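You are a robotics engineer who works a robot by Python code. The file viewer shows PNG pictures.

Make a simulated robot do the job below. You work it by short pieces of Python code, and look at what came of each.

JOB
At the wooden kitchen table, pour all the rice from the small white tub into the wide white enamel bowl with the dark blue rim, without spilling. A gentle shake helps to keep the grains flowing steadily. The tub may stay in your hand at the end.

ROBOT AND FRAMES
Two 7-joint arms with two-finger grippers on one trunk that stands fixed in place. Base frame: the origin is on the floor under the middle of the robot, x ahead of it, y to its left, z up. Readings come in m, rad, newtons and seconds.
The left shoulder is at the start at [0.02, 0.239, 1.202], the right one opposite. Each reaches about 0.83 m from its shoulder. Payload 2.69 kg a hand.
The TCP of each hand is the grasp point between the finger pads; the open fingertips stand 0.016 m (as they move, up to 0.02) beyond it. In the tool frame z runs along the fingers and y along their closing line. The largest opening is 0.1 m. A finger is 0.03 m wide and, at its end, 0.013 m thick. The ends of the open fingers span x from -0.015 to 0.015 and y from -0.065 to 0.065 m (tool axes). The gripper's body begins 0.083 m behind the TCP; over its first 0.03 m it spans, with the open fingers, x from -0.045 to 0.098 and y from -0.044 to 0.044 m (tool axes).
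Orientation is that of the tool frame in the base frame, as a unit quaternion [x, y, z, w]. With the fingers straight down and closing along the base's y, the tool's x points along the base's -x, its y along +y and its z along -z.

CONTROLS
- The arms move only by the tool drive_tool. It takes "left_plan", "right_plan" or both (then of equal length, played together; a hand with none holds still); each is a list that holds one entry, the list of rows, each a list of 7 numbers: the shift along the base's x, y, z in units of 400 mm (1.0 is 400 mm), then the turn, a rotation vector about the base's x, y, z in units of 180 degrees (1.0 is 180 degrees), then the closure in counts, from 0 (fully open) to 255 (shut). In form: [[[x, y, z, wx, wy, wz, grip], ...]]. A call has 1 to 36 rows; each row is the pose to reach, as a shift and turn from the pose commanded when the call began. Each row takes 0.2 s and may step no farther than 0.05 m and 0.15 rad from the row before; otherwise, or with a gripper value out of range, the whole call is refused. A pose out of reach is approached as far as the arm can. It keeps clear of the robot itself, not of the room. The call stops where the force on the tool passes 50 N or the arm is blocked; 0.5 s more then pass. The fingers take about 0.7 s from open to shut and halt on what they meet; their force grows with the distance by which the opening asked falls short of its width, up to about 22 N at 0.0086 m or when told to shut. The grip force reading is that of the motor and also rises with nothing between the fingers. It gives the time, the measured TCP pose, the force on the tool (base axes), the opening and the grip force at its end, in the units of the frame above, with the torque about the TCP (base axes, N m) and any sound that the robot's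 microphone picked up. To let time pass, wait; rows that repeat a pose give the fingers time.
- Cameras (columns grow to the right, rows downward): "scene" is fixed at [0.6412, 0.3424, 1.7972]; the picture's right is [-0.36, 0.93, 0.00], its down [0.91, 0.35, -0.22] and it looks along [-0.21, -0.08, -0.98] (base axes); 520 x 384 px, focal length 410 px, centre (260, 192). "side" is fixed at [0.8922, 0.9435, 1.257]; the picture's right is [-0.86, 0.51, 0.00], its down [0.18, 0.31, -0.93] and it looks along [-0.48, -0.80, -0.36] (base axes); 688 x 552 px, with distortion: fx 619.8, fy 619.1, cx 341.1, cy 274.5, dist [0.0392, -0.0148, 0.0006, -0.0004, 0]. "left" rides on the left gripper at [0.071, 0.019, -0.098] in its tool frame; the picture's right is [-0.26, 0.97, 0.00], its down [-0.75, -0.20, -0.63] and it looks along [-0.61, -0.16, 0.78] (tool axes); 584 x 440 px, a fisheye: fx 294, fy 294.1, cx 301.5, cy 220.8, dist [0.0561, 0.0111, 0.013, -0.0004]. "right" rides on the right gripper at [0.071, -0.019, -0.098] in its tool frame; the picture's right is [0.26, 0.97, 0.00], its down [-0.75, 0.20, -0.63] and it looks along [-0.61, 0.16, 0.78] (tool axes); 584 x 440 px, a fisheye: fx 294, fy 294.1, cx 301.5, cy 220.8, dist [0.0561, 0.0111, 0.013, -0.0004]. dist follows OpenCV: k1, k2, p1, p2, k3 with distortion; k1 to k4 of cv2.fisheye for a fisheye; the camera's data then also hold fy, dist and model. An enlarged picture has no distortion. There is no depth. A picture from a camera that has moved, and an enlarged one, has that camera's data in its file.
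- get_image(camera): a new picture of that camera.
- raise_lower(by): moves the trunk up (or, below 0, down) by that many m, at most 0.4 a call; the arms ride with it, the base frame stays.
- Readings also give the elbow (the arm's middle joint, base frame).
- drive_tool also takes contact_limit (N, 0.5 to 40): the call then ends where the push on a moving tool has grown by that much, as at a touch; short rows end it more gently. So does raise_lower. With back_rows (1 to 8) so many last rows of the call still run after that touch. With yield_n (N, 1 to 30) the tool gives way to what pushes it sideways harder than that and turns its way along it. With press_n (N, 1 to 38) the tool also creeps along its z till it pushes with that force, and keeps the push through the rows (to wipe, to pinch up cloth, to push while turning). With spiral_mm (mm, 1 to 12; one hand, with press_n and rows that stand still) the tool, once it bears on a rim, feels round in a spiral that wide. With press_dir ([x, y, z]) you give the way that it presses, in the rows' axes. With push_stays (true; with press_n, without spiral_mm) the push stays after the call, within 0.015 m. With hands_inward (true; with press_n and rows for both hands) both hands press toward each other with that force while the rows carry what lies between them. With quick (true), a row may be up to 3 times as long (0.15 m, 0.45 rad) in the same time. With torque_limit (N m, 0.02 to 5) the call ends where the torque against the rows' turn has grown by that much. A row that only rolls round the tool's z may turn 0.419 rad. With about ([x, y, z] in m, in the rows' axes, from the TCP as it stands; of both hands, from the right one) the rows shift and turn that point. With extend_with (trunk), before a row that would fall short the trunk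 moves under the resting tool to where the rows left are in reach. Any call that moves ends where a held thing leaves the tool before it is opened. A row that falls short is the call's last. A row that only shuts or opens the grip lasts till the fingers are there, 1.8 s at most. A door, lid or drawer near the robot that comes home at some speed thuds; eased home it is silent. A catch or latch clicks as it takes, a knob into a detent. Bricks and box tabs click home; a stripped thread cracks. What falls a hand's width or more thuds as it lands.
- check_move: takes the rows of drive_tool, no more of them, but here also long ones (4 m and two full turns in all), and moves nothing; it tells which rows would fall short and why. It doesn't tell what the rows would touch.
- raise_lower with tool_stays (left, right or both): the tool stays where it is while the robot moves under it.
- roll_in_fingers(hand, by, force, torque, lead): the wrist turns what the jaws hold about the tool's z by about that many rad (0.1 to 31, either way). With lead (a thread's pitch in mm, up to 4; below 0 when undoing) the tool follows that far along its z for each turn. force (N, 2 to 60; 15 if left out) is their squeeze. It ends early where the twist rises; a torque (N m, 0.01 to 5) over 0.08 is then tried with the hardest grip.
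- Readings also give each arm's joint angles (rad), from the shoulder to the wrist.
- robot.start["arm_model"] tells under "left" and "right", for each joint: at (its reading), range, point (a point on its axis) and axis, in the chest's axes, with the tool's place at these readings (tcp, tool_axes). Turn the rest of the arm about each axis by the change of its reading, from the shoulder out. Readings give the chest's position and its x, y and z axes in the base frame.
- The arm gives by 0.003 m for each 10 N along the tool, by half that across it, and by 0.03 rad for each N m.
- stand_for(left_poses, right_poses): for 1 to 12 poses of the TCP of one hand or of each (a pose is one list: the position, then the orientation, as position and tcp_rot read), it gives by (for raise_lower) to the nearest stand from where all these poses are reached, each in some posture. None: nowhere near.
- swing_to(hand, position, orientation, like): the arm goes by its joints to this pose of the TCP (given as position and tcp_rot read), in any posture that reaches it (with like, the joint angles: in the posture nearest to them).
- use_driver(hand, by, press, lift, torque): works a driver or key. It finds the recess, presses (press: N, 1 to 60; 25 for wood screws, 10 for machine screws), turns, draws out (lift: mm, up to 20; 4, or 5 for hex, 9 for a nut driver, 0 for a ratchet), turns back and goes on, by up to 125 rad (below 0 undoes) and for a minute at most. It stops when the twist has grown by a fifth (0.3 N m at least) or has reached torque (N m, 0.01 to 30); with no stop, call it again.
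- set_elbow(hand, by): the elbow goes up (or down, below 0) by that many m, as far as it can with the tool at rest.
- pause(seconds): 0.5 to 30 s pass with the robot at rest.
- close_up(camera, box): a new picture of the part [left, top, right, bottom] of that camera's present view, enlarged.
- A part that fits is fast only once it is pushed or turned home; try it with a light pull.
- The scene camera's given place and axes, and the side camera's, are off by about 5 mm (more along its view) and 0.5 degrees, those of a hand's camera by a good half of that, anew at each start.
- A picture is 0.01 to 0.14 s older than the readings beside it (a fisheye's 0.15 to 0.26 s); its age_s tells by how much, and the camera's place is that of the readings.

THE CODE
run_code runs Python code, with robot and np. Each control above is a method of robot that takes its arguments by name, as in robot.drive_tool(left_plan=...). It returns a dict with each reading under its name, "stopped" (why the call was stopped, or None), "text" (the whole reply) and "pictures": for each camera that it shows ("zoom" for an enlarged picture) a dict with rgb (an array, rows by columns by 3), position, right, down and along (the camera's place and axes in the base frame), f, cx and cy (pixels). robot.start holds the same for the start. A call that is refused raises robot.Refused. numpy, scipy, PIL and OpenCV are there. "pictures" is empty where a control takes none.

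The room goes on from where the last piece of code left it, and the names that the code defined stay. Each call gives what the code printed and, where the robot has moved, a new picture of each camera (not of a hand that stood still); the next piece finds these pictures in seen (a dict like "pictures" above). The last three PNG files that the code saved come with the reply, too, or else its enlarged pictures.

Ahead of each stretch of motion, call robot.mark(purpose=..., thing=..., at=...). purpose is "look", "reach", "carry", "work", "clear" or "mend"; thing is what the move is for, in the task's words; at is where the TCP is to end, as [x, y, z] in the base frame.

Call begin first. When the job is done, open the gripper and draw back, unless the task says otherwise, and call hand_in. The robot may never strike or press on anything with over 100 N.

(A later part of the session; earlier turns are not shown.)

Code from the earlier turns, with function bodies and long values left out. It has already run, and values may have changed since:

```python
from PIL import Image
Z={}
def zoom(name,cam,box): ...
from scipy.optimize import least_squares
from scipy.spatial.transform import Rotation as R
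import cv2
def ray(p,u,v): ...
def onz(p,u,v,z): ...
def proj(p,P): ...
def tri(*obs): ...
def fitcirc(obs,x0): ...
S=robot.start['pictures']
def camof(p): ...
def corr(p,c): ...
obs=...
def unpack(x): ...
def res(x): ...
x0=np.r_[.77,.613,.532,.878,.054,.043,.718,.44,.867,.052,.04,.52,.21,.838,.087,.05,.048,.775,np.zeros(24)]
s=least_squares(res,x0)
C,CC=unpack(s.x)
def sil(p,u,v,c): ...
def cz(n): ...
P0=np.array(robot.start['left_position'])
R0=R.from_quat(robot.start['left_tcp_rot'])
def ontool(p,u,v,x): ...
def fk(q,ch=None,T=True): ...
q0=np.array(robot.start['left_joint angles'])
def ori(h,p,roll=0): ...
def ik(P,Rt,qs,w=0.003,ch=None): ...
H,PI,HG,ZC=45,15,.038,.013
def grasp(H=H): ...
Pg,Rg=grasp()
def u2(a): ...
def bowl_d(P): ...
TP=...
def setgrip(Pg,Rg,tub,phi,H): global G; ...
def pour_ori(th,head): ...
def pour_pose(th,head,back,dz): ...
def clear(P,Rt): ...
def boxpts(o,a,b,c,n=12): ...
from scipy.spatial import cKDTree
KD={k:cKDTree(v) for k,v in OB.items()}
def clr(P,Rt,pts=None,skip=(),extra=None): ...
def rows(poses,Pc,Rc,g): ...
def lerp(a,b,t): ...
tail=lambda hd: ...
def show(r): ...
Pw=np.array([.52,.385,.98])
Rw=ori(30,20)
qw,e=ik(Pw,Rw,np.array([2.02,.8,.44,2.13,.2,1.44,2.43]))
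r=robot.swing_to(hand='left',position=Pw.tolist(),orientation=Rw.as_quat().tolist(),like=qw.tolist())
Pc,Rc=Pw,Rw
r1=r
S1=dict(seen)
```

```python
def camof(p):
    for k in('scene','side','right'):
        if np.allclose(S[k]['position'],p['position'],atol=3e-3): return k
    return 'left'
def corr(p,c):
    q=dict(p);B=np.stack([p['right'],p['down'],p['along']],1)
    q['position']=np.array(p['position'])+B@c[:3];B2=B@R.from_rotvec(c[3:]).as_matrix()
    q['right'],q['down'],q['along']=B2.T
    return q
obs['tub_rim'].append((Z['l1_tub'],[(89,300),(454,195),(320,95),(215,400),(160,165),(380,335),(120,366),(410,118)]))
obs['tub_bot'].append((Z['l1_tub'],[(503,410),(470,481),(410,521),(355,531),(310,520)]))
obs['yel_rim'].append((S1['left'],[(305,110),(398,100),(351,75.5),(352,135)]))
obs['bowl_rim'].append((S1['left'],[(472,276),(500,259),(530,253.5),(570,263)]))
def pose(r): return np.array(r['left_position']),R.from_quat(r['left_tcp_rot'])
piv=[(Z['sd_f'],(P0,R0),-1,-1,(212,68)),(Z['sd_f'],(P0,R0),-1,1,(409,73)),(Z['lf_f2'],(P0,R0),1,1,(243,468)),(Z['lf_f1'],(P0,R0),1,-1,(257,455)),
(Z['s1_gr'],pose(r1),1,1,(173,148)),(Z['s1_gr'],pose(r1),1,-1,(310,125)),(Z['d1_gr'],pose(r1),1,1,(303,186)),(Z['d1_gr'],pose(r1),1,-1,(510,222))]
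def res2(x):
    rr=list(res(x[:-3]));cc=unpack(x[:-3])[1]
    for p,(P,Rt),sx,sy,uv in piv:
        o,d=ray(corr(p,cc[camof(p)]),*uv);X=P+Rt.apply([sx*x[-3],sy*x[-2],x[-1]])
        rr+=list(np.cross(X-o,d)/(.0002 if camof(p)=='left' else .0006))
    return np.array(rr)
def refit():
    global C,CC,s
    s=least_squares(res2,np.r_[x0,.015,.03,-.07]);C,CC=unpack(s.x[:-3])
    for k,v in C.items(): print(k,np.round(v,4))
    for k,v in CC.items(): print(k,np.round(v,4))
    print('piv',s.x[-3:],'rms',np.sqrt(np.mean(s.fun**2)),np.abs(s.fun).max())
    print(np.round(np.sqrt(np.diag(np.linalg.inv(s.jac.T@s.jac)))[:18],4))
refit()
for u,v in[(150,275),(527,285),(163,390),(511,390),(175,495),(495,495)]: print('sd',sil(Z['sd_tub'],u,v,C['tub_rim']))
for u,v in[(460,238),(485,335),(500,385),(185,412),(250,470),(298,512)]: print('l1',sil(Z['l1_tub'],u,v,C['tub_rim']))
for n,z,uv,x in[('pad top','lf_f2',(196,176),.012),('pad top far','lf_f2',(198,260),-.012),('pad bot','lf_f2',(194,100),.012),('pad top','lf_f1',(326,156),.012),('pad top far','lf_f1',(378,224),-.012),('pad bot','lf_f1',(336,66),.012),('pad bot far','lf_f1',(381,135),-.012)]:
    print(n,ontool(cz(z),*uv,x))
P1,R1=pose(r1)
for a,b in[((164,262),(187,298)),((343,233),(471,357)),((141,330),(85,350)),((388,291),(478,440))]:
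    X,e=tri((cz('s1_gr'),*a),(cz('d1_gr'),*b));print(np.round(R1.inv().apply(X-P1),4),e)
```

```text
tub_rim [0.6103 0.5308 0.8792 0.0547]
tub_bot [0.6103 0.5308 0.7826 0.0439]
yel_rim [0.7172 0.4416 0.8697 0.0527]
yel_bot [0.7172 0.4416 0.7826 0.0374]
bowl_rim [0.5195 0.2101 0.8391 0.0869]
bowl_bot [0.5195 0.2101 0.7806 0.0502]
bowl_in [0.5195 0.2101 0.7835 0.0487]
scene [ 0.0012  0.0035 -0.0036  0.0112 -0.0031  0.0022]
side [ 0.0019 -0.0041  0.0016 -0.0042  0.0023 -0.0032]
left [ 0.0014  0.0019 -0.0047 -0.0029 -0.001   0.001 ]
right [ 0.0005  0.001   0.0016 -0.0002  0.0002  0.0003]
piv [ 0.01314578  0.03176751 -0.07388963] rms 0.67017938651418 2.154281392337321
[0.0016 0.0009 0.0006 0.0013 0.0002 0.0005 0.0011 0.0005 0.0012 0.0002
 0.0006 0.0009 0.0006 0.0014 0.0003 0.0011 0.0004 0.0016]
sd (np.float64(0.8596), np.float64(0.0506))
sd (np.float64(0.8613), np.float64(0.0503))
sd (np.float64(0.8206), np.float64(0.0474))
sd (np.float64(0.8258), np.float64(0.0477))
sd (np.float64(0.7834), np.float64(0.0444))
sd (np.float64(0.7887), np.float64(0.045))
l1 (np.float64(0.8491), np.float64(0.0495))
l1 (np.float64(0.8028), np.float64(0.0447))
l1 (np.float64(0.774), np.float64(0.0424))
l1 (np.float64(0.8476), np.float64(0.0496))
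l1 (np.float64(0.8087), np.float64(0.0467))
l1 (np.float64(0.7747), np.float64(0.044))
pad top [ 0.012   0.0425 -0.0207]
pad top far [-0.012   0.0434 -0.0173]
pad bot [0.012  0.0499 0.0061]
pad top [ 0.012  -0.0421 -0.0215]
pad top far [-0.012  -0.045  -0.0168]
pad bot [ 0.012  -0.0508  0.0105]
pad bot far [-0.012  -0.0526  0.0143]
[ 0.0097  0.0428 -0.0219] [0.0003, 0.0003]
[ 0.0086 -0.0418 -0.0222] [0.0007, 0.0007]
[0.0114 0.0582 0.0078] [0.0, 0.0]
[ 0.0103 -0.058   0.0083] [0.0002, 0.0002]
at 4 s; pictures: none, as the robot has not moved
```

```python
TUB=np.array(C['tub_rim'][:2]);ZT=C['bowl_bot'][2];BOWL=np.array(C['bowl_rim'][:3])
KD['tub']=cKDTree(TP+np.r_[TUB,ZT])
HG,ZC=.037,.010
Pg,Rg=grasp()
Ppre=Pg-.05*u2(H)+[0,0,.008]
def bez(ps,t):
    ps=[np.array(p,float) for p in ps]
    while len(ps)>1: ps=[a+t*(b-a) for a,b in zip(ps,ps[1:])]
    return ps[0]
sm=lambda t:t*t*(3-2*t)
path=[(bez([Pc,Ppre-.035*u2(H)+[0,0,.025],Ppre],sm(t)),lerp((Pc,Rc),(Ppre,Rg),sm(min(1,t*1.2)))[1]) for t in np.linspace(0,1,12)[1:]]
cl=[clr(P,Rt) for P,Rt in path];print({k:min(c[k] for c in cl) for k in cl[0]})
def go(path,g,**kw):
    global Pc,Rc
    r=robot.drive_tool(left_plan=[[[float(v) for v in row] for row in rows(path,Pc,Rc,g)[0]]],**kw)
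    if r['stopped'] is None: Pc,Rc=path[-1]
    else: Pc,Rc=pose(r)
    show(r);P,Rt=pose(r);print('err',np.round(P-path[-1][0],4),np.round((Rt*path[-1][1].inv()).as_rotvec(),4));return r
ck=robot.check_move(left_plan=rows(path+[(Pg,Rg)],Pc,Rc,0))['text'];print(ck)
if 'every row' in ck and min(min(c.values()) for c in cl)>.008: r2=go(path,0)
```

```text
{'pbase': 0.054, 'lid': 0.053, 'handle': 0.132, 'tub': 0.015, 'yel': 0.043, 'rhand': 0.146, 'bowl': 0.044, 'table': 0.023}
every row is in reach
stopped None
clock 6.8
left_position [0.5691, 0.4889, 0.825]
left_tcp_rot [0.734, 0.303, 0.562, -0.231]
left_force [-1.0, 0.1, 0.4]
left_ft_torque [-0.01, -0.01, 0.01]
left_gripper_width 0.1001
left_finger_force 0.1
left_joint angles [1.45, 0.651, 0.571, 1.382, 0.187, 1.307, 2.637]
left_elbow [0.2804, 0.4208, 1.1443]
chest position [0.0221, -0.0004, 1.2017]
err [ 0.0012  0.0005 -0.0006] [-0.0029  0.0009 -0.0035]
at 7 s; pictures: scene, left, side
```

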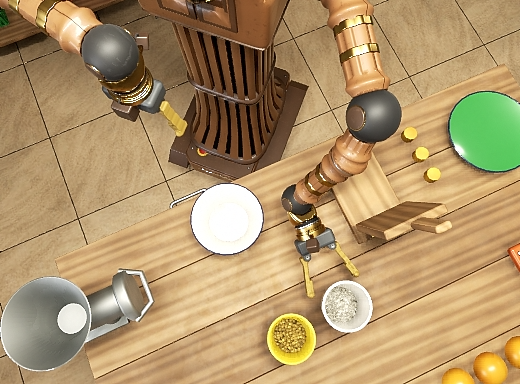

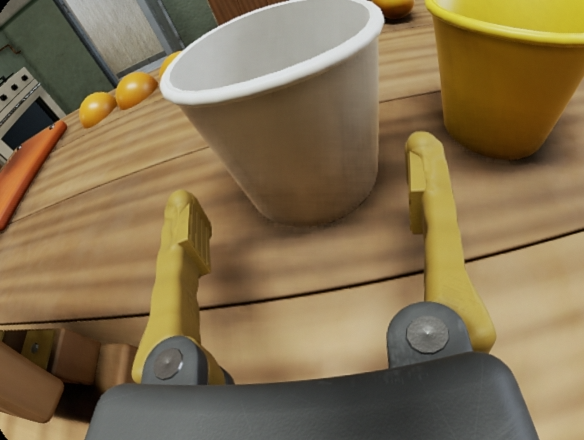

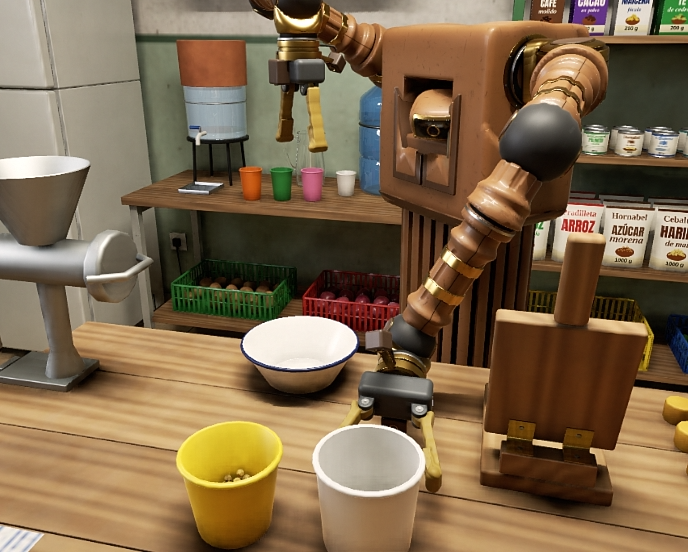

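```python
S2=dict(seen)
def overlay(p,curves,name,sc=2):
    im=cv2.resize(np.ascontiguousarray(p['rgb']),None,fx=sc,fy=sc,interpolation=cv2.INTER_CUBIC);q=corr(p,CC[camof(p)])
    for X in curves:
        for u,v in proj(q,X):
            if abs(u)<3000 and abs(v)<3000: cv2.circle(im,(int(round((u+.5)*sc-.5)),int(round((v+.5)*sc-.5))),1,(255,0,0),-1)
    Image.fromarray(im).save(name+'.png')
def circ(c,n=90): a=np.linspace(0,2*np.pi,n);return np.c_[c[0]+c[3]*np.cos(a),c[1]+c[3]*np.sin(a),np.full(n,c[2])]
overlay(S2['left'],[circ(C[k]) for k in('tub_rim','tub_bot','yel_rim','yel_bot')],'ov')
zoom('s2','scene',[285,235,385,338])
overlay(Z['s2'],[circ(C['tub_rim'])],'s2',2)
```

```text
s2 {'position': array([0.6412, 0.3424, 1.7972]), 'right': array([-0.3573,  0.934 ,  0.    ]), 'down': array([ 0.9109,  0.3485, -0.2208]), 'along': array([-0.2062, -0.0789, -0.9753]), 'f': 1529.9, 'cx': -19.6, 'cy': -160.3, 'age_s': 0.094, 'rgb': (384, 520, 3)}
at 7 s; pictures: ov.png, s2.png
```

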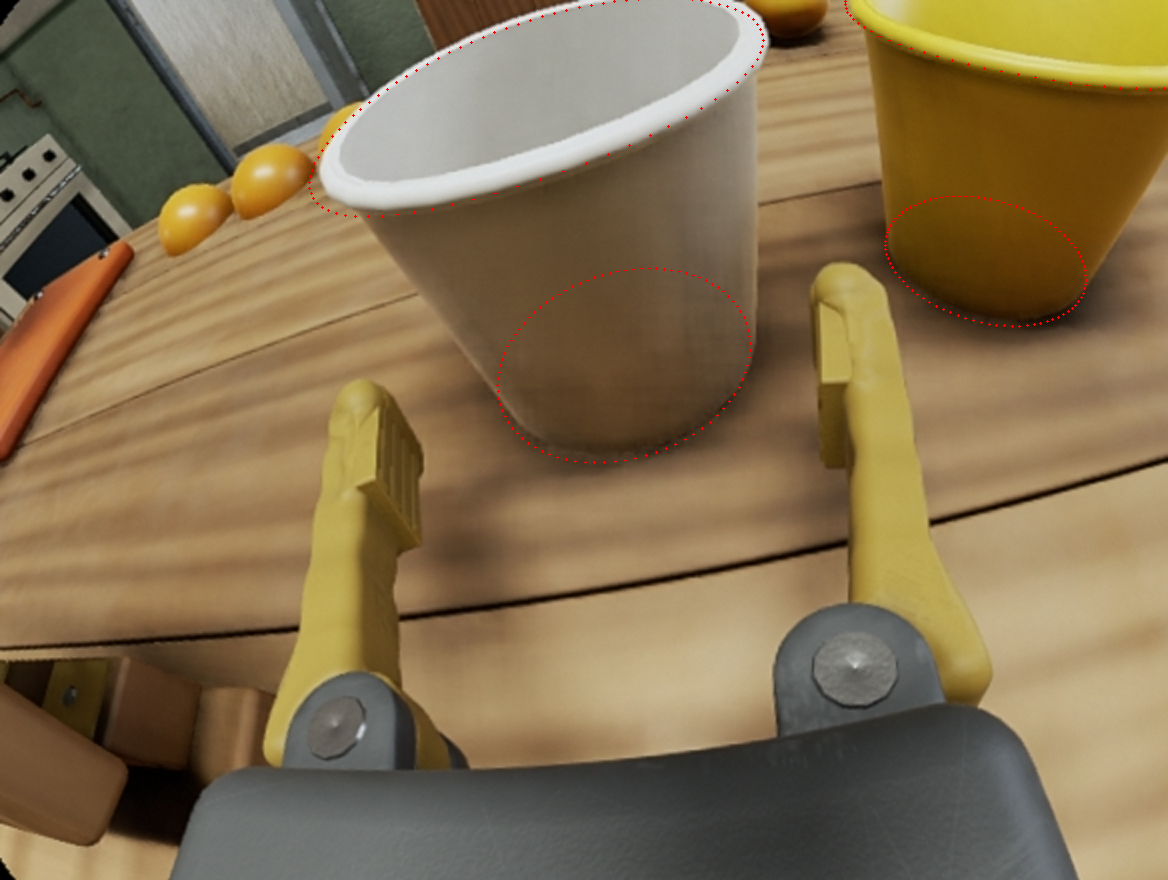

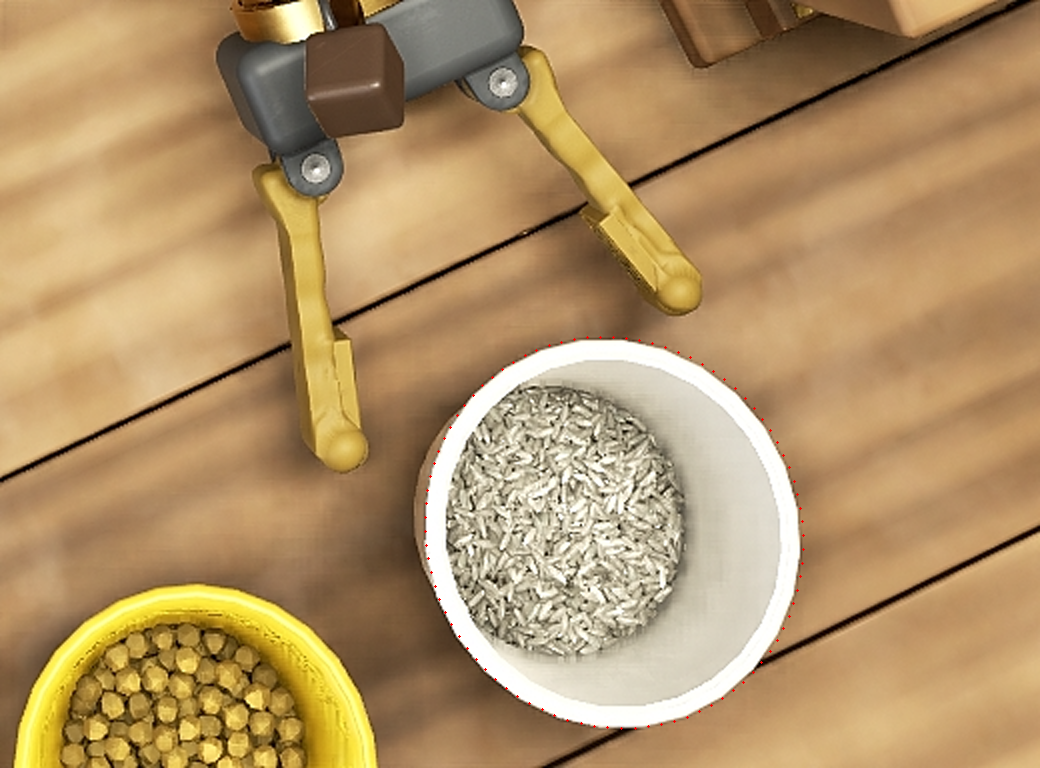

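```python
h2=lambda L:[((u+.5)/2-.5,(v+.5)/2-.5) for u,v in L]
obs['tub_rim'].append((S2['left'],h2([(320,172),(768,35),(322,160),(766,50)])))
obs['tub_bot'].append((S2['left'],h2([(755,350),(503,405),(610,458)])))
piv+=[(Z['s2'],pose(r2),1,1,h2([(314,168)])[0]),(Z['s2'],pose(r2),1,-1,h2([(503,81)])[0])]
refit()
P2,R2=pose(r2)
print('tub in tool',R2.inv().apply(np.r_[C['tub_rim'][:2],P2[2]-.016]-P2))
for uv in h2([(344,451),(681,293)]):
    o,d=ray(cz('s2'),*uv);o=R2.inv().apply(o-P2);d=R2.inv().apply(d);print(o+d*(.009-o[0])/d[0])
for u,v in h2([(365,221),(420,293),(490,385),(757,100),(758,203),(757,320)]): print(sil(S2['left'],u,v,C['tub_rim']))
```

```text
tub_rim [0.6127 0.5323 0.8761 0.0552]
tub_bot [0.6127 0.5323 0.7794 0.0445]
yel_rim [0.7201 0.4423 0.8667 0.0531]
yel_bot [0.7201 0.4423 0.7794 0.0379]
bowl_rim [0.5208 0.2099 0.8359 0.0873]
bowl_bot [0.5208 0.2099 0.7774 0.051 ]
bowl_in [0.5208 0.2099 0.7799 0.049 ]
scene [ 0.0001  0.     -0.0062  0.0058 -0.0019  0.0058]
side [ 0.0007 -0.0023 -0.0039 -0.005   0.003  -0.0003]
left [ 0.0019  0.0026 -0.0035 -0.0011 -0.0004  0.0013]
right [-0.0004  0.0006  0.0021  0.0001 -0.0012  0.0008]
piv [ 0.0112556   0.03206198 -0.07295591] rms 0.7917109216448559 2.1357676669317893
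[0.0011 0.0006 0.0005 0.0009 0.0002 0.0004 0.0007 0.0004 0.0009 0.0002
 0.0005 0.0006 0.0006 0.0011 0.0003 0.0011 0.0004 0.0012]
tub in tool [ 6.45075537e-04 -6.34981469e-05  6.35855763e-02]
[0.009      0.05779094 0.01059667]
[ 0.009      -0.05875107  0.01055561]
(np.float64(0.8647), np.float64(0.0492))
(np.float64(0.839), np.float64(0.047))
(np.float64(0.797), np.float64(0.0439))
(np.float64(0.862), np.float64(0.0522))
(np.float64(0.8327), np.float64(0.0499))
(np.float64(0.7886), np.float64(0.0468))
at 7 s; pictures: none, as the robot has not moved
```

```python
TUB=np.array([.6124,.5311]);ZT=.779;BOWL=np.array([.5203,.210,.8375])
Pg,Rg=grasp()
Pgc=Pg-np.array([.0008,.0004,-.0004])
path=[lerp((Pc,Rc),(Pgc,Rg),t) for t in(.12,.38,.64,.84,.95,1)]
rw=rows(path,Pc,Rc,0)[0]+rows([path[-1]]*2,Pc,Rc,30)[0]
r3=robot.drive_tool(left_plan=[[[float(v) for v in x] for x in rw]]);Pc,Rc=path[-1];show(r3);print(Pg)
zoom('s3','scene',[285,235,385,338])
```

```text
stopped None
clock 9.0
left_position [0.6034, 0.5239, 0.8155]
left_tcp_rot [0.732, 0.305, 0.562, -0.234]
left_force [-0.7, 0.3, 0.5]
left_ft_torque [0.03, -0.02, 0.04]
left_gripper_width 0.0972
left_finger_force 17.6
left_joint angles [1.381, 0.613, 0.59, 1.122, 0.208, 1.119, 2.618]
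left_elbow [0.2845, 0.4112, 1.1259]
chest position [0.0221, -0.0004, 1.2017]
[0.60532893 0.52402893 0.816     ]
s3 {'position': array([0.6412, 0.3424, 1.7972]), 'right': array([-0.3573,  0.934 ,  0.    ]), 'down': array([ 0.9109,  0.3485, -0.2208]), 'along': array([-0.2062, -0.0789, -0.9753]), 'f': 1529.9, 'cx': -19.6, 'cy': -160.3, 'age_s': 0.099, 'rgb': (384, 520, 3)}
at 9 s; pictures: scene, left, side, s3.png
```

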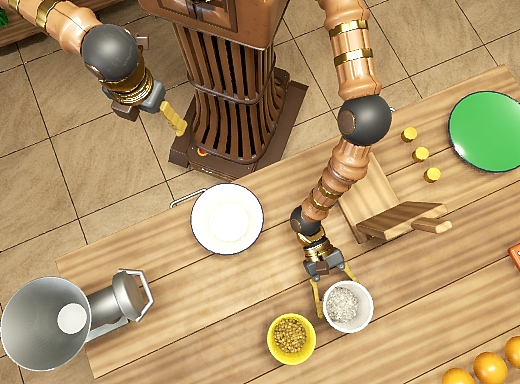

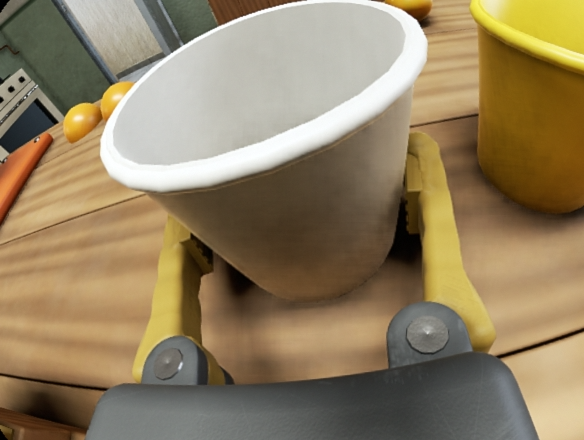

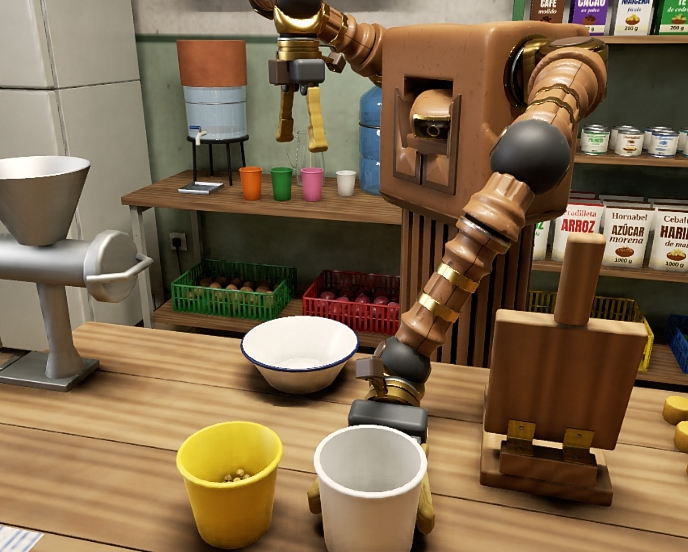

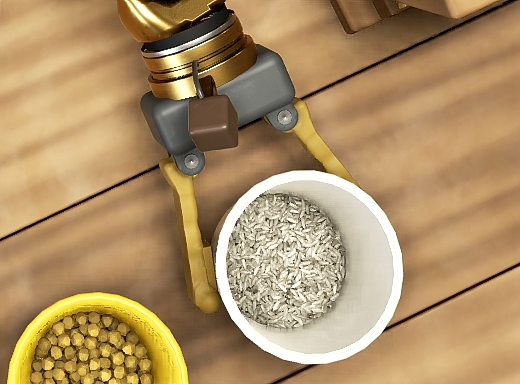

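```python
S3=dict(seen)
r4=robot.pause(seconds=1.0);show(r4)
def rimfit(p,thr=235):
    im=p['rgb'].astype(int);m=(im.min(2)>thr).astype(np.uint8)
    cs,_=cv2.findContours(m,cv2.RETR_EXTERNAL,cv2.CHAIN_APPROX_NONE);c=max(cs,key=cv2.contourArea);return cv2.fitEllipse(c)
zoom('s4','scene',[285,235,385,338])
for n in('s2','s3','s4'): e=rimfit(Z[n]);print(n,e,onz(cz(n),*e[0],.878))
```

```text
stopped None
clock 10.0
left_position [0.6035, 0.5239, 0.8155]
left_tcp_rot [0.733, 0.305, 0.561, -0.234]
left_force [0.3, 0.6, -0.1]
left_ft_torque [0.02, -0.01, 0.03]
left_gripper_width 0.0972
left_finger_force 18.2
left_joint angles [1.381, 0.613, 0.59, 1.122, 0.208, 1.119, 2.618]
left_elbow [0.2845, 0.4112, 1.1259]
chest position [0.0221, -0.0004, 1.2017]
s4 {'position': array([0.6412, 0.3424, 1.7972]), 'right': array([-0.3573,  0.934 ,  0.    ]), 'down': array([ 0.9109,  0.3485, -0.2208]), 'along': array([-0.2062, -0.0789, -0.9753]), 'f': 1529.9, 'cx': -19.6, 'cy': -160.3, 'age_s': 0.102, 'rgb': (384, 520, 3)}
s2 ((305.5240173339844, 266.4997863769531), (183.40313720703125, 193.7859344482422), 152.77484130859375) [0.61446847 0.53178201 0.878     ]
s3 ((308.8238525390625, 266.89178466796875), (183.37173461914062, 194.01724243164062), 152.97251892089844) [0.61400083 0.53364787 0.878     ]
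s4 ((308.6672058105469, 267.1533203125), (183.5218505859375, 194.003173828125), 153.22398376464844) [0.61417298 0.53360762 0.878     ]
at 10 s; pictures: scene, side, s4.png
```

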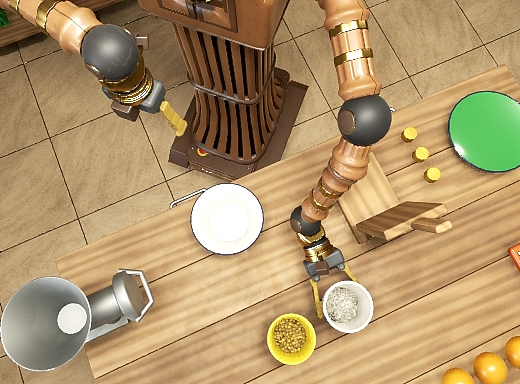

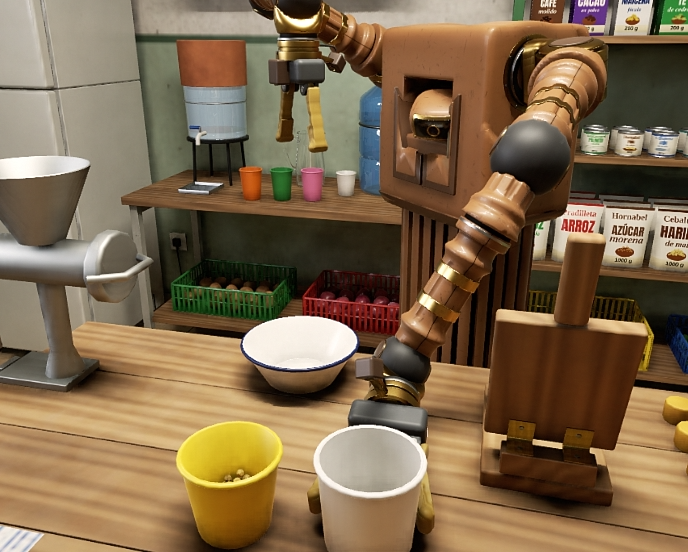

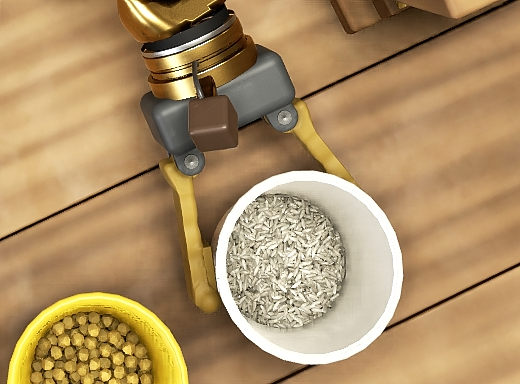

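```python
from scipy.interpolate import PchipInterpolator as PC
def bowl_d(P):
    r=np.linalg.norm(P[:,:2]-BOWL[:2],axis=1);X=np.c_[r,P[:,2]];d=[]
    for a,b in[((0,.780),(.049,.780)),((.049,.780),(.085,BOWL[2]))]:
        a=np.array(a);b=np.array(b);t=np.clip((X-a)@(b-a)/((b-a)@(b-a)),0,1);d.append(np.linalg.norm(X-a-t[:,None]*(b-a),axis=1)-.0025)
    return np.min(d,0)
P4,R4=pose(r4)
setgrip(P4,R4,np.r_[TUB+[0,.0018],ZT],40,H)
TH=[30,45,60,75,90,100,110,120,130,140]
dzf=PC(TH,[.118,.085,.056,.032,.014,.004,-.005,-.012,-.015,-.015]);bkf=PC(TH,[.055,.04,.028,.023,.022,.022,.022,.022,.021,.02])
HD=5
pp=lambda th:pour_pose(th,HD,float(bkf(th)),float(dzf(th)))
for th in TH: print(th,np.round(pp(th)[0],3),np.round(clear(*pp(th)),3))
Pe,Re=pp(30)
N=19
path=[]
for t in np.linspace(0,1,N+1)[1:]:
    s_=sm(t);path.append((bez([Pc,Pc+[-.01,-.01,.10],[.53,.42,.945],Pe],s_),lerp((Pc,Rc),(Pe,Re),sm(np.clip((t-.28)/.72,0,1)))[1]))
cl=[clr(P,Rt,skip=('tub',),extra=G['tub']) for P,Rt in path];print({k:min(c[k] for c in cl) for k in cl[0]})
ck=robot.check_move(left_plan=rows(path+[pp(th) for th in TH[1:]],Pc,Rc,30))['text'];print(ck)
if 'every row' in ck and min(min(v for k,v in c.items() if k!='table') for c in cl)>.02:
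    robot.mark(purpose='carry',thing='small white tub',at=[float(v) for v in Pe])
    r5=go(path,30)
```

```text
30 [0.416 0.305 0.93 ] [0.041 0.054 0.109]
45 [0.442 0.313 0.92 ] [0.033 0.038 0.091]
60 [0.477 0.317 0.915] [0.023 0.025 0.08 ]
75 [0.513 0.311 0.912] [0.018 0.017 0.075]
90 [0.539 0.295 0.913] [0.016 0.015 0.074]
100 [0.547 0.281 0.913] [0.017 0.015 0.075]
110 [0.547 0.266 0.912] [0.019 0.015 0.076]
120 [0.543 0.252 0.911] [0.023 0.017 0.078]
130 [0.535 0.238 0.911] [0.031 0.023 0.081]
140 [0.524 0.226 0.912] [0.028 0.019 0.062]
{'pbase': 0.062, 'lid': 0.057, 'handle': 0.121, 'yel': 0.02, 'rhand': 0.124, 'bowl': 0.041, 'table': 0.003}
every row is in reach
at 10 s; pictures: scene, side
```

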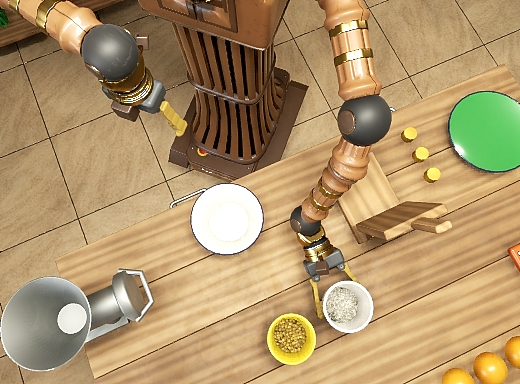

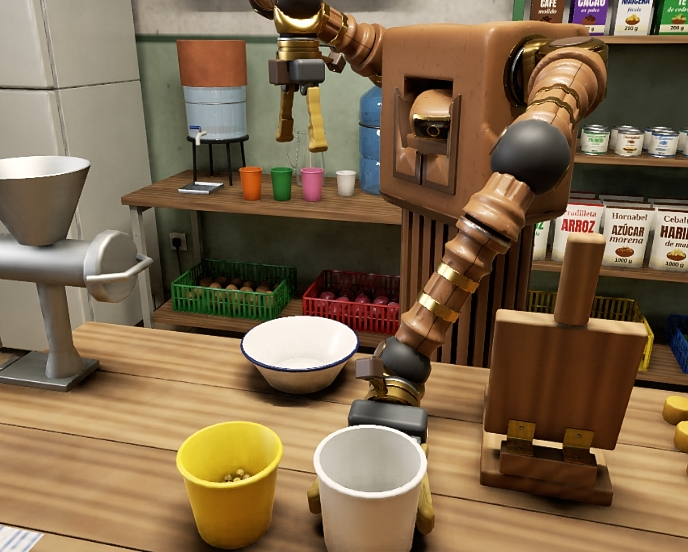

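```python
Pe,Re=np.array([.505,.325,.928]),pp(45)[1]
print('lip',Pe+Re.apply(G['lip'])-BOWL,clear(Pe,Re))
N=18;path=[]
for t in np.linspace(0,1,N+1)[1:]:
    path.append((bez([Pc,Pc+[-.012,-.004,.10],[.55,.44,.94],Pe],sm(t)),lerp((Pc,Rc),(Pe,Re),sm(np.clip((t-.28)/.72,0,1)))[1]))
cl=[clr(P,Rt,skip=('tub',),extra=G['tub']) for P,Rt in path];print({k:min(c[k] for c in cl) for k in cl[0]})
ck=robot.check_move(left_plan=rows(path+[pp(th) for th in TH[3:]],Pc,Rc,30))['text'];print(ck)
if 'every row' in ck and min(min(v for k,v in c.items() if k!='table') for c in cl)>.015:
    robot.mark(purpose='carry',thing='small white tub',at=[float(v) for v in Pe])
    r5=go(path,30)
    zoom('s5','scene',[180,160,320,280])
```

```text
lip [0.04059775 0.04500359 0.09251488] (np.float64(0.031275715332398916), np.float64(0.037544949294599186), np.float64(0.09824801381647186))
{'pbase': 0.062, 'lid': 0.06, 'handle': 0.123, 'yel': 0.021, 'rhand': 0.128, 'bowl': 0.031, 'table': 0.003}
every row is in reach
stopped None
clock 14.2
left_position [0.5049, 0.3239, 0.9291]
left_tcp_rot [0.881, -0.278, 0.354, -0.146]
left_force [0.5, -0.4, -1.4]
left_ft_torque [0.02, 0.0, 0.01]
left_gripper_width 0.0972
left_finger_force 18.0
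left_joint angles [2.236, 0.581, 0.124, 2.135, 0.155, 0.717, 1.796]
left_elbow [0.2516, 0.4105, 1.345]
chest position [0.0222, -0.0003, 1.2024]
err [-0.0001 -0.0011  0.0011] [-0.0033  0.0014  0.0014]
s5 {'position': array([0.6412, 0.3424, 1.7972]), 'right': array([-0.3573,  0.934 ,  0.    ]), 'down': array([ 0.9109,  0.3485, -0.2208]), 'along': array([-0.2062, -0.0789, -0.9753]), 'f': 1313.2, 'cx': 292.0, 'cy': 102.4, 'age_s': 0.063, 'rgb': (384, 520, 3)}
at 14 s; pictures: scene, left, side, s5.png
```

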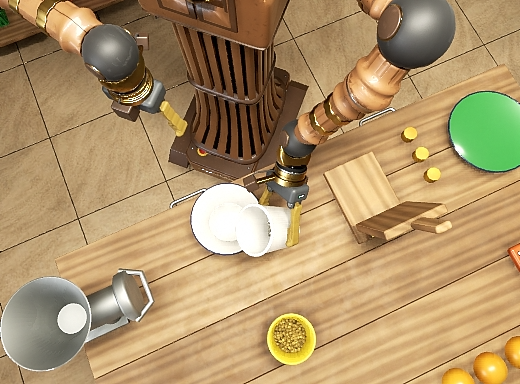

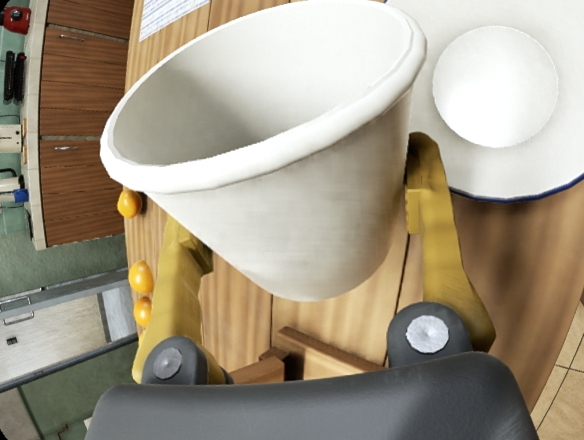

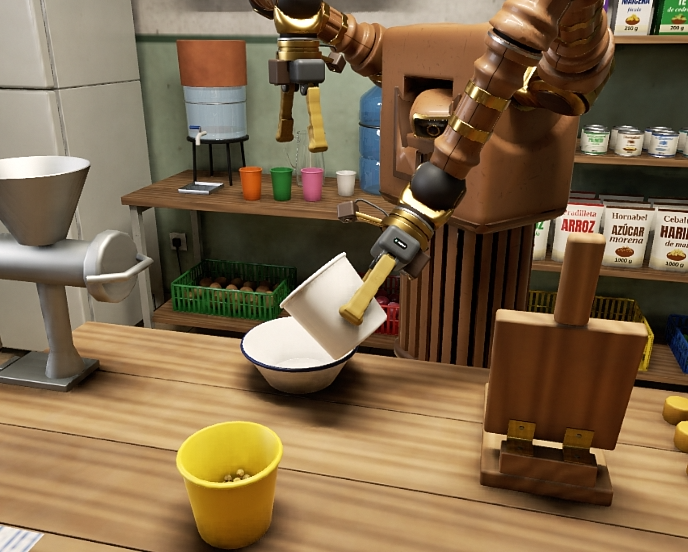

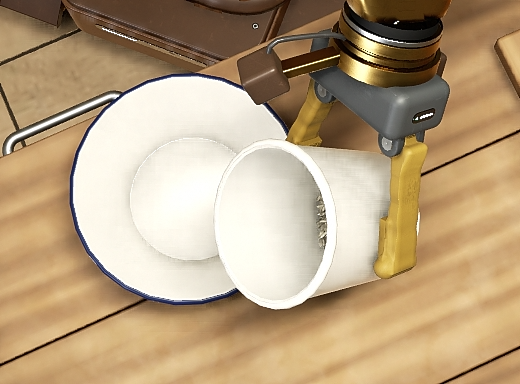

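```python
off=Pc-pp(45)[0]
ths=[47,51,56,61,66,71,75,78.5,81.5,84,86,88]
Pq=PC([45,75,82,88],np.array([Pc,pp(75)[0]+[.005,0,.001],pp(82)[0]+[.001,0,0],pp(88)[0]]))
path=[(Pq(th),pp(th)[1]) for th in ths]
cs=np.array([clear(*p) for p in path]);print(cs.min(0))
for th,(P,Rt) in zip(ths,path): print(th,np.round(P+Rt.apply(G['lip'])-BOWL,3))
if cs.min()>.012:
    robot.mark(purpose='work',thing='pour the rice from the small white tub into the enamel bowl',at=[float(v) for v in pp(135)[0]])
    r6=go(path,30)
    zoom('s6','scene',[180,160,320,280]);zoom('d6','side',[215,240,415,410])
```

```text
[0.01623351 0.01489621 0.07424625]
47 [0.038 0.043 0.088]
51 [0.034 0.039 0.079]
56 [0.028 0.034 0.068]
61 [0.022 0.03  0.058]
66 [0.015 0.026 0.048]
71 [0.009 0.024 0.039]
75 [0.005 0.023 0.033]
78.5 [0.004 0.023 0.028]
81.5 [0.004 0.022 0.024]
84 [0.005 0.022 0.021]
86 [0.005 0.022 0.018]
88 [0.006 0.021 0.016]
stopped None
clock 17.1
left_position [0.5364, 0.2965, 0.9123]
left_tcp_rot [-0.604, 0.712, -0.206, 0.291]
left_force [0.1, 0.1, -1.2]
left_ft_torque [0.02, -0.02, -0.03]
left_gripper_width 0.0972
left_finger_force 18.0
left_joint angles [2.175, 0.099, -0.075, 1.993, -0.052, 0.569, 1.34]
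left_elbow [0.2997, 0.2707, 1.3622]
chest position [0.0201, 0.0008, 1.2035]
err [ 0.0001 -0.0011 -0.0007] [-0.0002 -0.0003  0.0005]
s6 {'position': array([0.6412, 0.3424, 1.7972]), 'right': array([-0.3573,  0.934 ,  0.    ]), 'down': array([ 0.9109,  0.3485, -0.2208]), 'along': array([-0.2062, -0.0789, -0.9753]), 'f': 1313.2, 'cx': 292.0, 'cy': 102.4, 'age_s': 0.114, 'rgb': (384, 520, 3)}
d6 {'position': array([0.8922, 0.9435, 1.257 ]), 'right': array([-0.8587,  0.5124,  0.    ]), 'down': array([ 0.1826,  0.3059, -0.9344]), 'along': array([-0.4788, -0.8024, -0.3563]), 'f': 1999.0, 'cx': 427.8, 'cy': 111.3, 'age_s': 0.063, 'rgb': (548, 688, 3)}
at 17 s; pictures: scene, left, side, s6.png, d6.png
```

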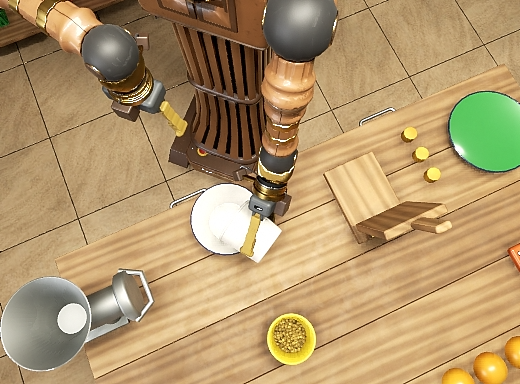

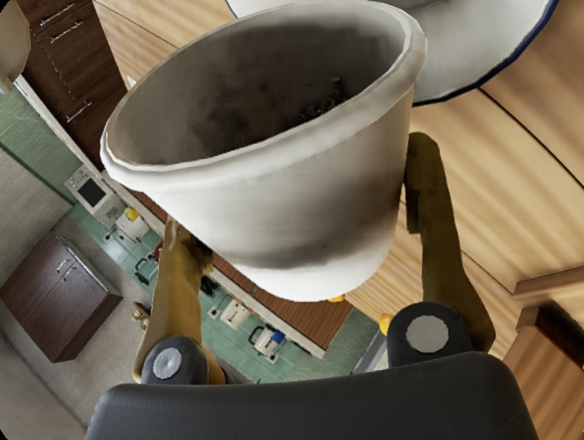

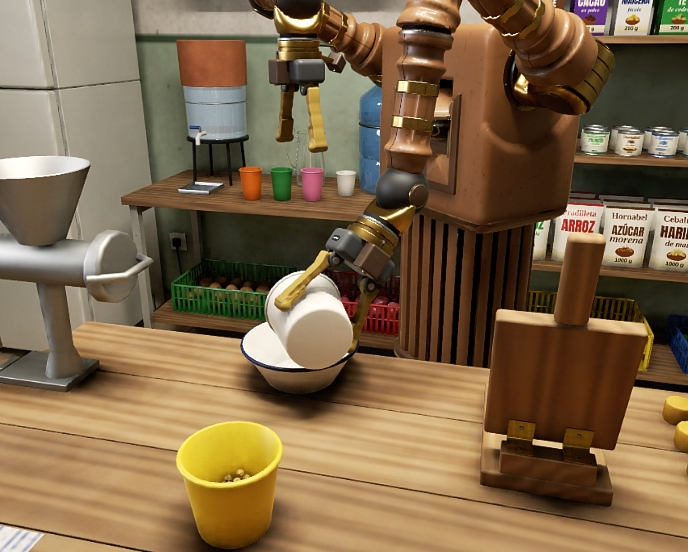

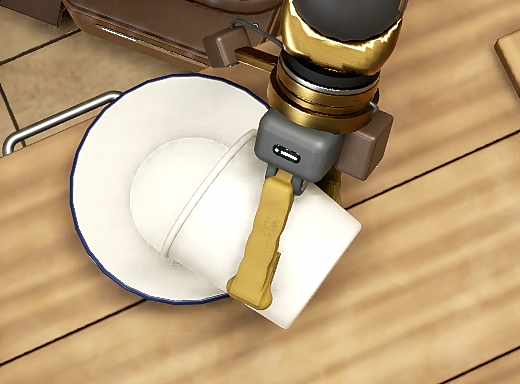

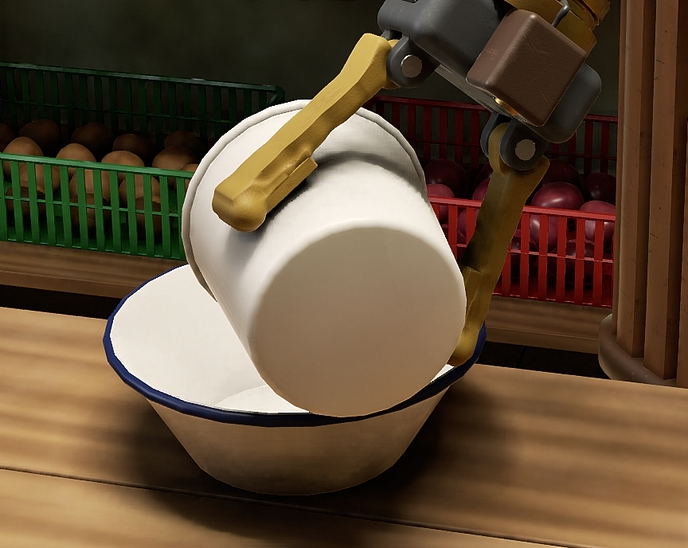

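```python
def shaken(ths,amp):
    out=[]
    for i,th in enumerate(ths):
        P,Rt=pp(th);u=pour_ori(th,HD)[1];a=amp*(-1)**i*(0 if i==len(ths)-1 else .5 if i==0 else 1)
        out.append((P+a*u,Rt))
    return out
path=shaken(np.linspace(88,108,23)[1:],.0025)
cs=np.array([clear(*p) for p in path]);print(cs.min(0))
ck=robot.check_move(left_plan=rows(path+[pp(t) for t in(115,122,130,138)],Pc,Rc,30))['text'];print(ck)
if 'every row' in ck and cs.min()>.012:
    r7=go(path,30)
    zoom('s7','scene',[180,160,320,280]);zoom('r7','right',[315,90,495,235])
```

```text
[0.01602567 0.01405052 0.07428923]
every row is in reach
stopped None
clock 22.7
left_position [0.5466, 0.268, 0.9127]
left_tcp_rot [-0.428, 0.793, -0.172, 0.397]
left_force [0.4, 0.6, 0.0]
left_ft_torque [0.01, 0.03, 0.03]
left_gripper_width 0.0972
left_finger_force 18.2
left_joint angles [2.087, -0.162, -0.169, 2.011, -0.038, 0.817, 1.196]
left_elbow [0.3113, 0.1911, 1.3361]
chest position [0.0208, -0.0002, 1.2023]
err [-0.0012 -0.0007 -0.    ] [-0.0044  0.0061  0.0019]
s7 {'position': array([0.6412, 0.3424, 1.7972]), 'right': array([-0.3573,  0.934 ,  0.    ]), 'down': array([ 0.9109,  0.3485, -0.2208]), 'along': array([-0.2062, -0.0789, -0.9753]), 'f': 1313.2, 'cx': 292.0, 'cy': 102.4, 'age_s': 0.112, 'rgb': (384, 520, 3)}
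r7 {'position': array([0.3572, 0.0287, 1.2091]), 'right': array([-2.585e-01,  9.661e-01, -2.000e-04]), 'down': array([0.7518, 0.2013, 0.628 ]), 'along': array([ 0.6067,  0.1621, -0.7782]), 'f': 780.4, 'cx': -36.1, 'cy': 479.9, 'age_s': 0.207, 'rgb': (584, 584, 3)}
at 23 s; pictures: scene, left, side, s7.png, r7.png
```

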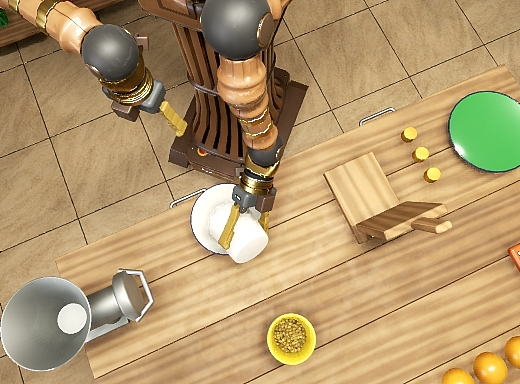

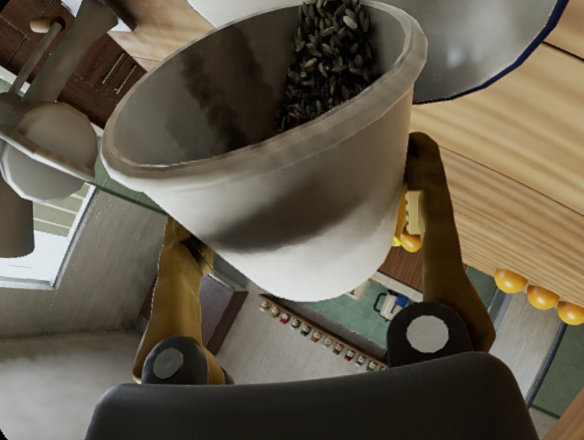

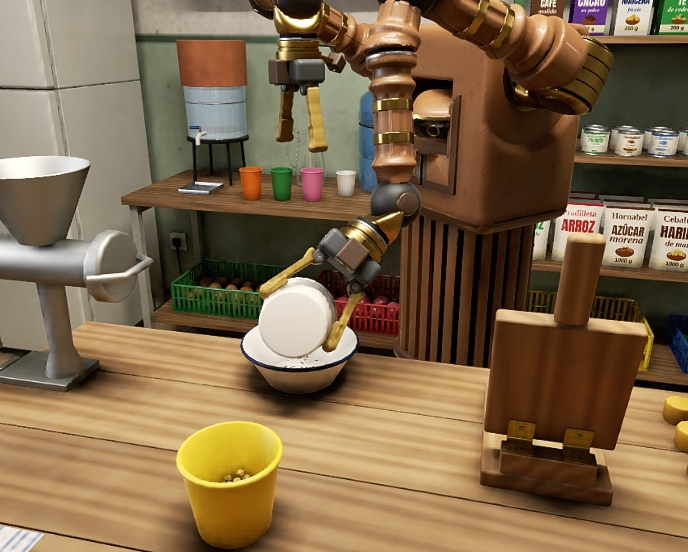

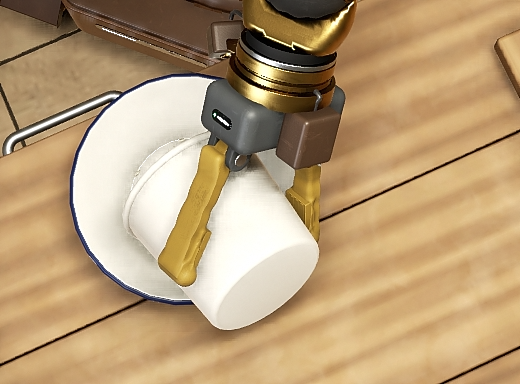

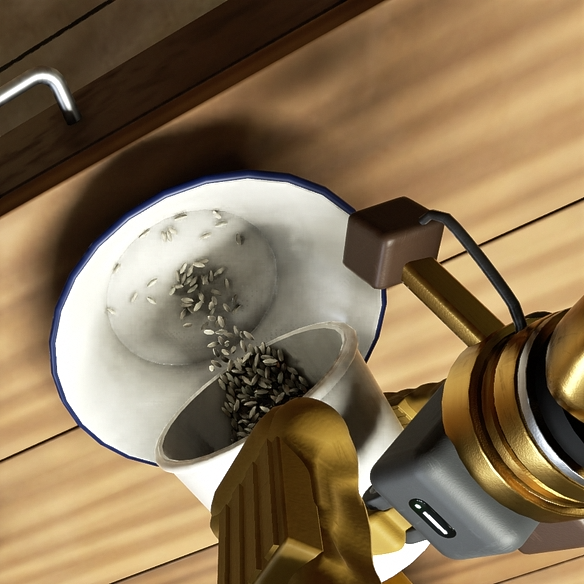

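```python
hdf=lambda th:float(np.interp(th,[108,140],[5,-13]))
pp=lambda th:pour_pose(th,hdf(th),float(bkf(th)),float(dzf(th)))
def shaken(ths,amp):
    out=[]
    for i,th in enumerate(ths):
        P,Rt=pp(th);u=pour_ori(th,hdf(th))[1];a=amp*(-1)**i*(0 if i==len(ths)-1 else .5 if i==0 else 1)
        out.append((P+a*u,Rt))
    return out
path=shaken(np.linspace(108,124,25)[1:],.0025)
r8=go(path,30)
zoom('s8','scene',[180,160,320,280]);zoom('r8','right',[315,90,495,235])
```

```text
stopped None
clock 31.1
left_position [0.5465, 0.2431, 0.9106]
left_tcp_rot [-0.246, 0.82, -0.183, 0.484]
left_force [-0.1, -0.9, -0.4]
left_ft_torque [0.02, -0.01, 0.02]
left_gripper_width 0.0972
left_finger_force 17.7
left_joint angles [1.991, -0.148, -0.162, 2.03, -0.103, 1.15, 0.88]
left_elbow [0.3199, 0.1959, 1.3037]
chest position [0.0208, -0.0002, 1.2018]
err [ 0.0007  0.0003 -0.0004] [-0.0037  0.      0.0017]
s8 {'position': array([0.6412, 0.3424, 1.7972]), 'right': array([-0.3573,  0.934 ,  0.    ]), 'down': array([ 0.9109,  0.3485, -0.2208]), 'along': array([-0.2062, -0.0789, -0.9753]), 'f': 1313.2, 'cx': 292.0, 'cy': 102.4, 'age_s': 0.058, 'rgb': (384, 520, 3)}
r8 {'position': array([0.3574, 0.0285, 1.209 ]), 'right': array([-2.584e-01,  9.661e-01, -3.000e-04]), 'down': array([0.7518, 0.2014, 0.6279]), 'along': array([ 0.6066,  0.162 , -0.7783]), 'f': 780.4, 'cx': -36.1, 'cy': 479.9, 'age_s': 0.195, 'rgb': (584, 584, 3)}
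at 31 s; pictures: scene, left, side, s8.png, r8.png
```

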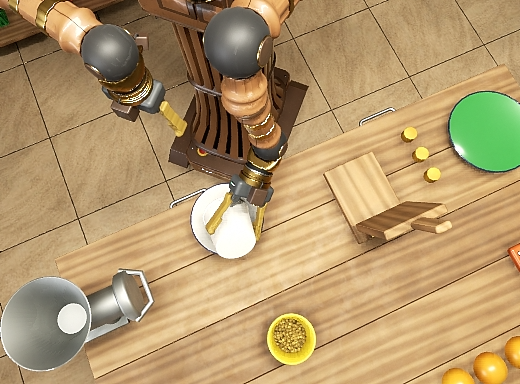

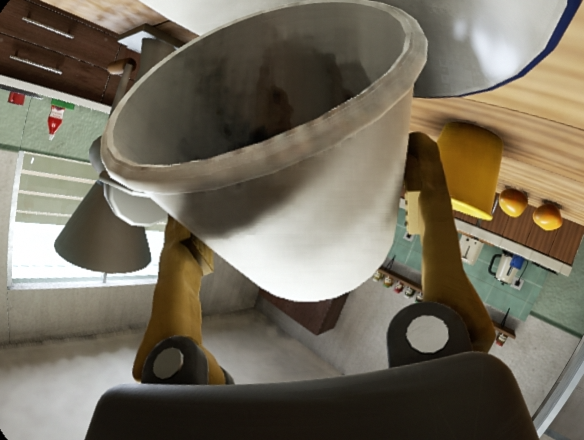

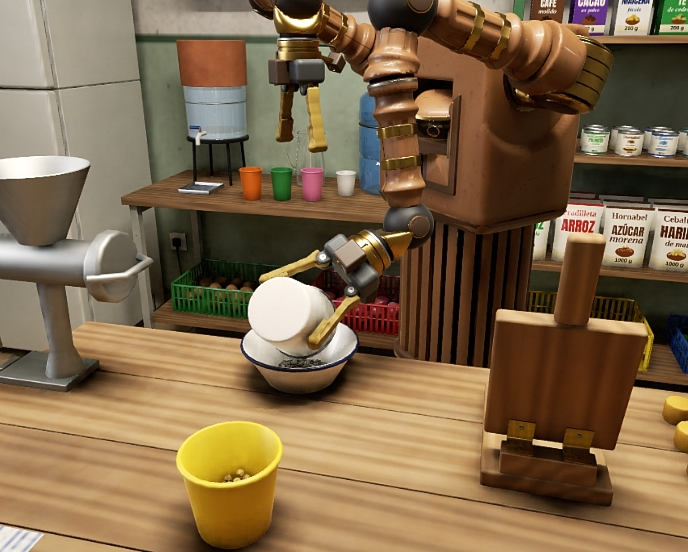

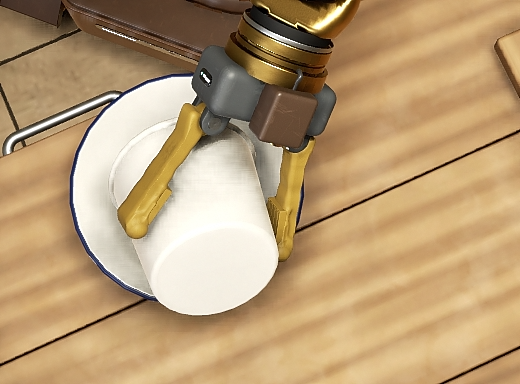

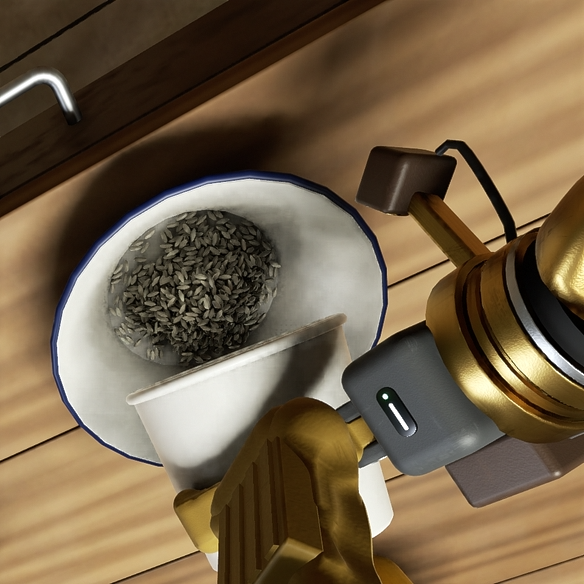

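```python
ths=[127,131,135,138,138,138,138,138]
path=[]
for th,a in zip(ths,[0,0,0,0,-.006,0,-.006,0]):
    P,Rt=pp(th);path.append((P+a*Rt.apply(G['ax']),Rt))
cs=np.array([clear(*p) for p in path]);print(cs.min(0))
ck=robot.check_move(left_plan=rows(path,Pc,Rc,30))['text'];print(ck)
if 'every row' in ck and cs.min()>.012:
    r9=go(path,30)
    zoom('l9','left',[90,0,440,210]);zoom('r9','right',[315,90,495,235])
```

```text
[0.02854707 0.02002248 0.06571079]
every row is in reach
stopped None
clock 33.1
left_position [0.5327, 0.2266, 0.9119]
left_tcp_rot [-0.105, 0.798, -0.197, 0.559]
left_force [0.4, -0.4, -0.8]
left_ft_torque [-0.02, 0.02, -0.01]
left_gripper_width 0.0972
left_finger_force 17.8
left_joint angles [1.873, -0.143, -0.192, 2.028, -0.183, 1.471, 0.665]
left_elbow [0.3331, 0.2, 1.2702]
chest position [0.0203, 0.0005, 1.2017]
err [0.001  0.0009 0.0002] [-0.0009 -0.0024 -0.0006]
l9 {'position': array([0.4156, 0.2336, 0.8734]), 'right': array([ 0.1429,  0.97  , -0.1968]), 'down': array([-0.3353,  0.2346,  0.9125]), 'along': array([ 0.9312, -0.0645,  0.3587]), 'f': 363.8, 'cx': 366.3, 'cy': 489.8, 'age_s': 0.198, 'rgb': (584, 584, 3)}
r9 {'position': array([0.3573, 0.0283, 1.209 ]), 'right': array([-2.583e-01,  9.661e-01, -1.000e-04]), 'down': array([0.7518, 0.2012, 0.628 ]), 'along': array([ 0.6067,  0.1621, -0.7782]), 'f': 780.4, 'cx': -36.1, 'cy': 479.9, 'age_s': 0.201, 'rgb': (584, 584, 3)}
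at 33 s; pictures: scene, left, side, l9.png, r9.png
```

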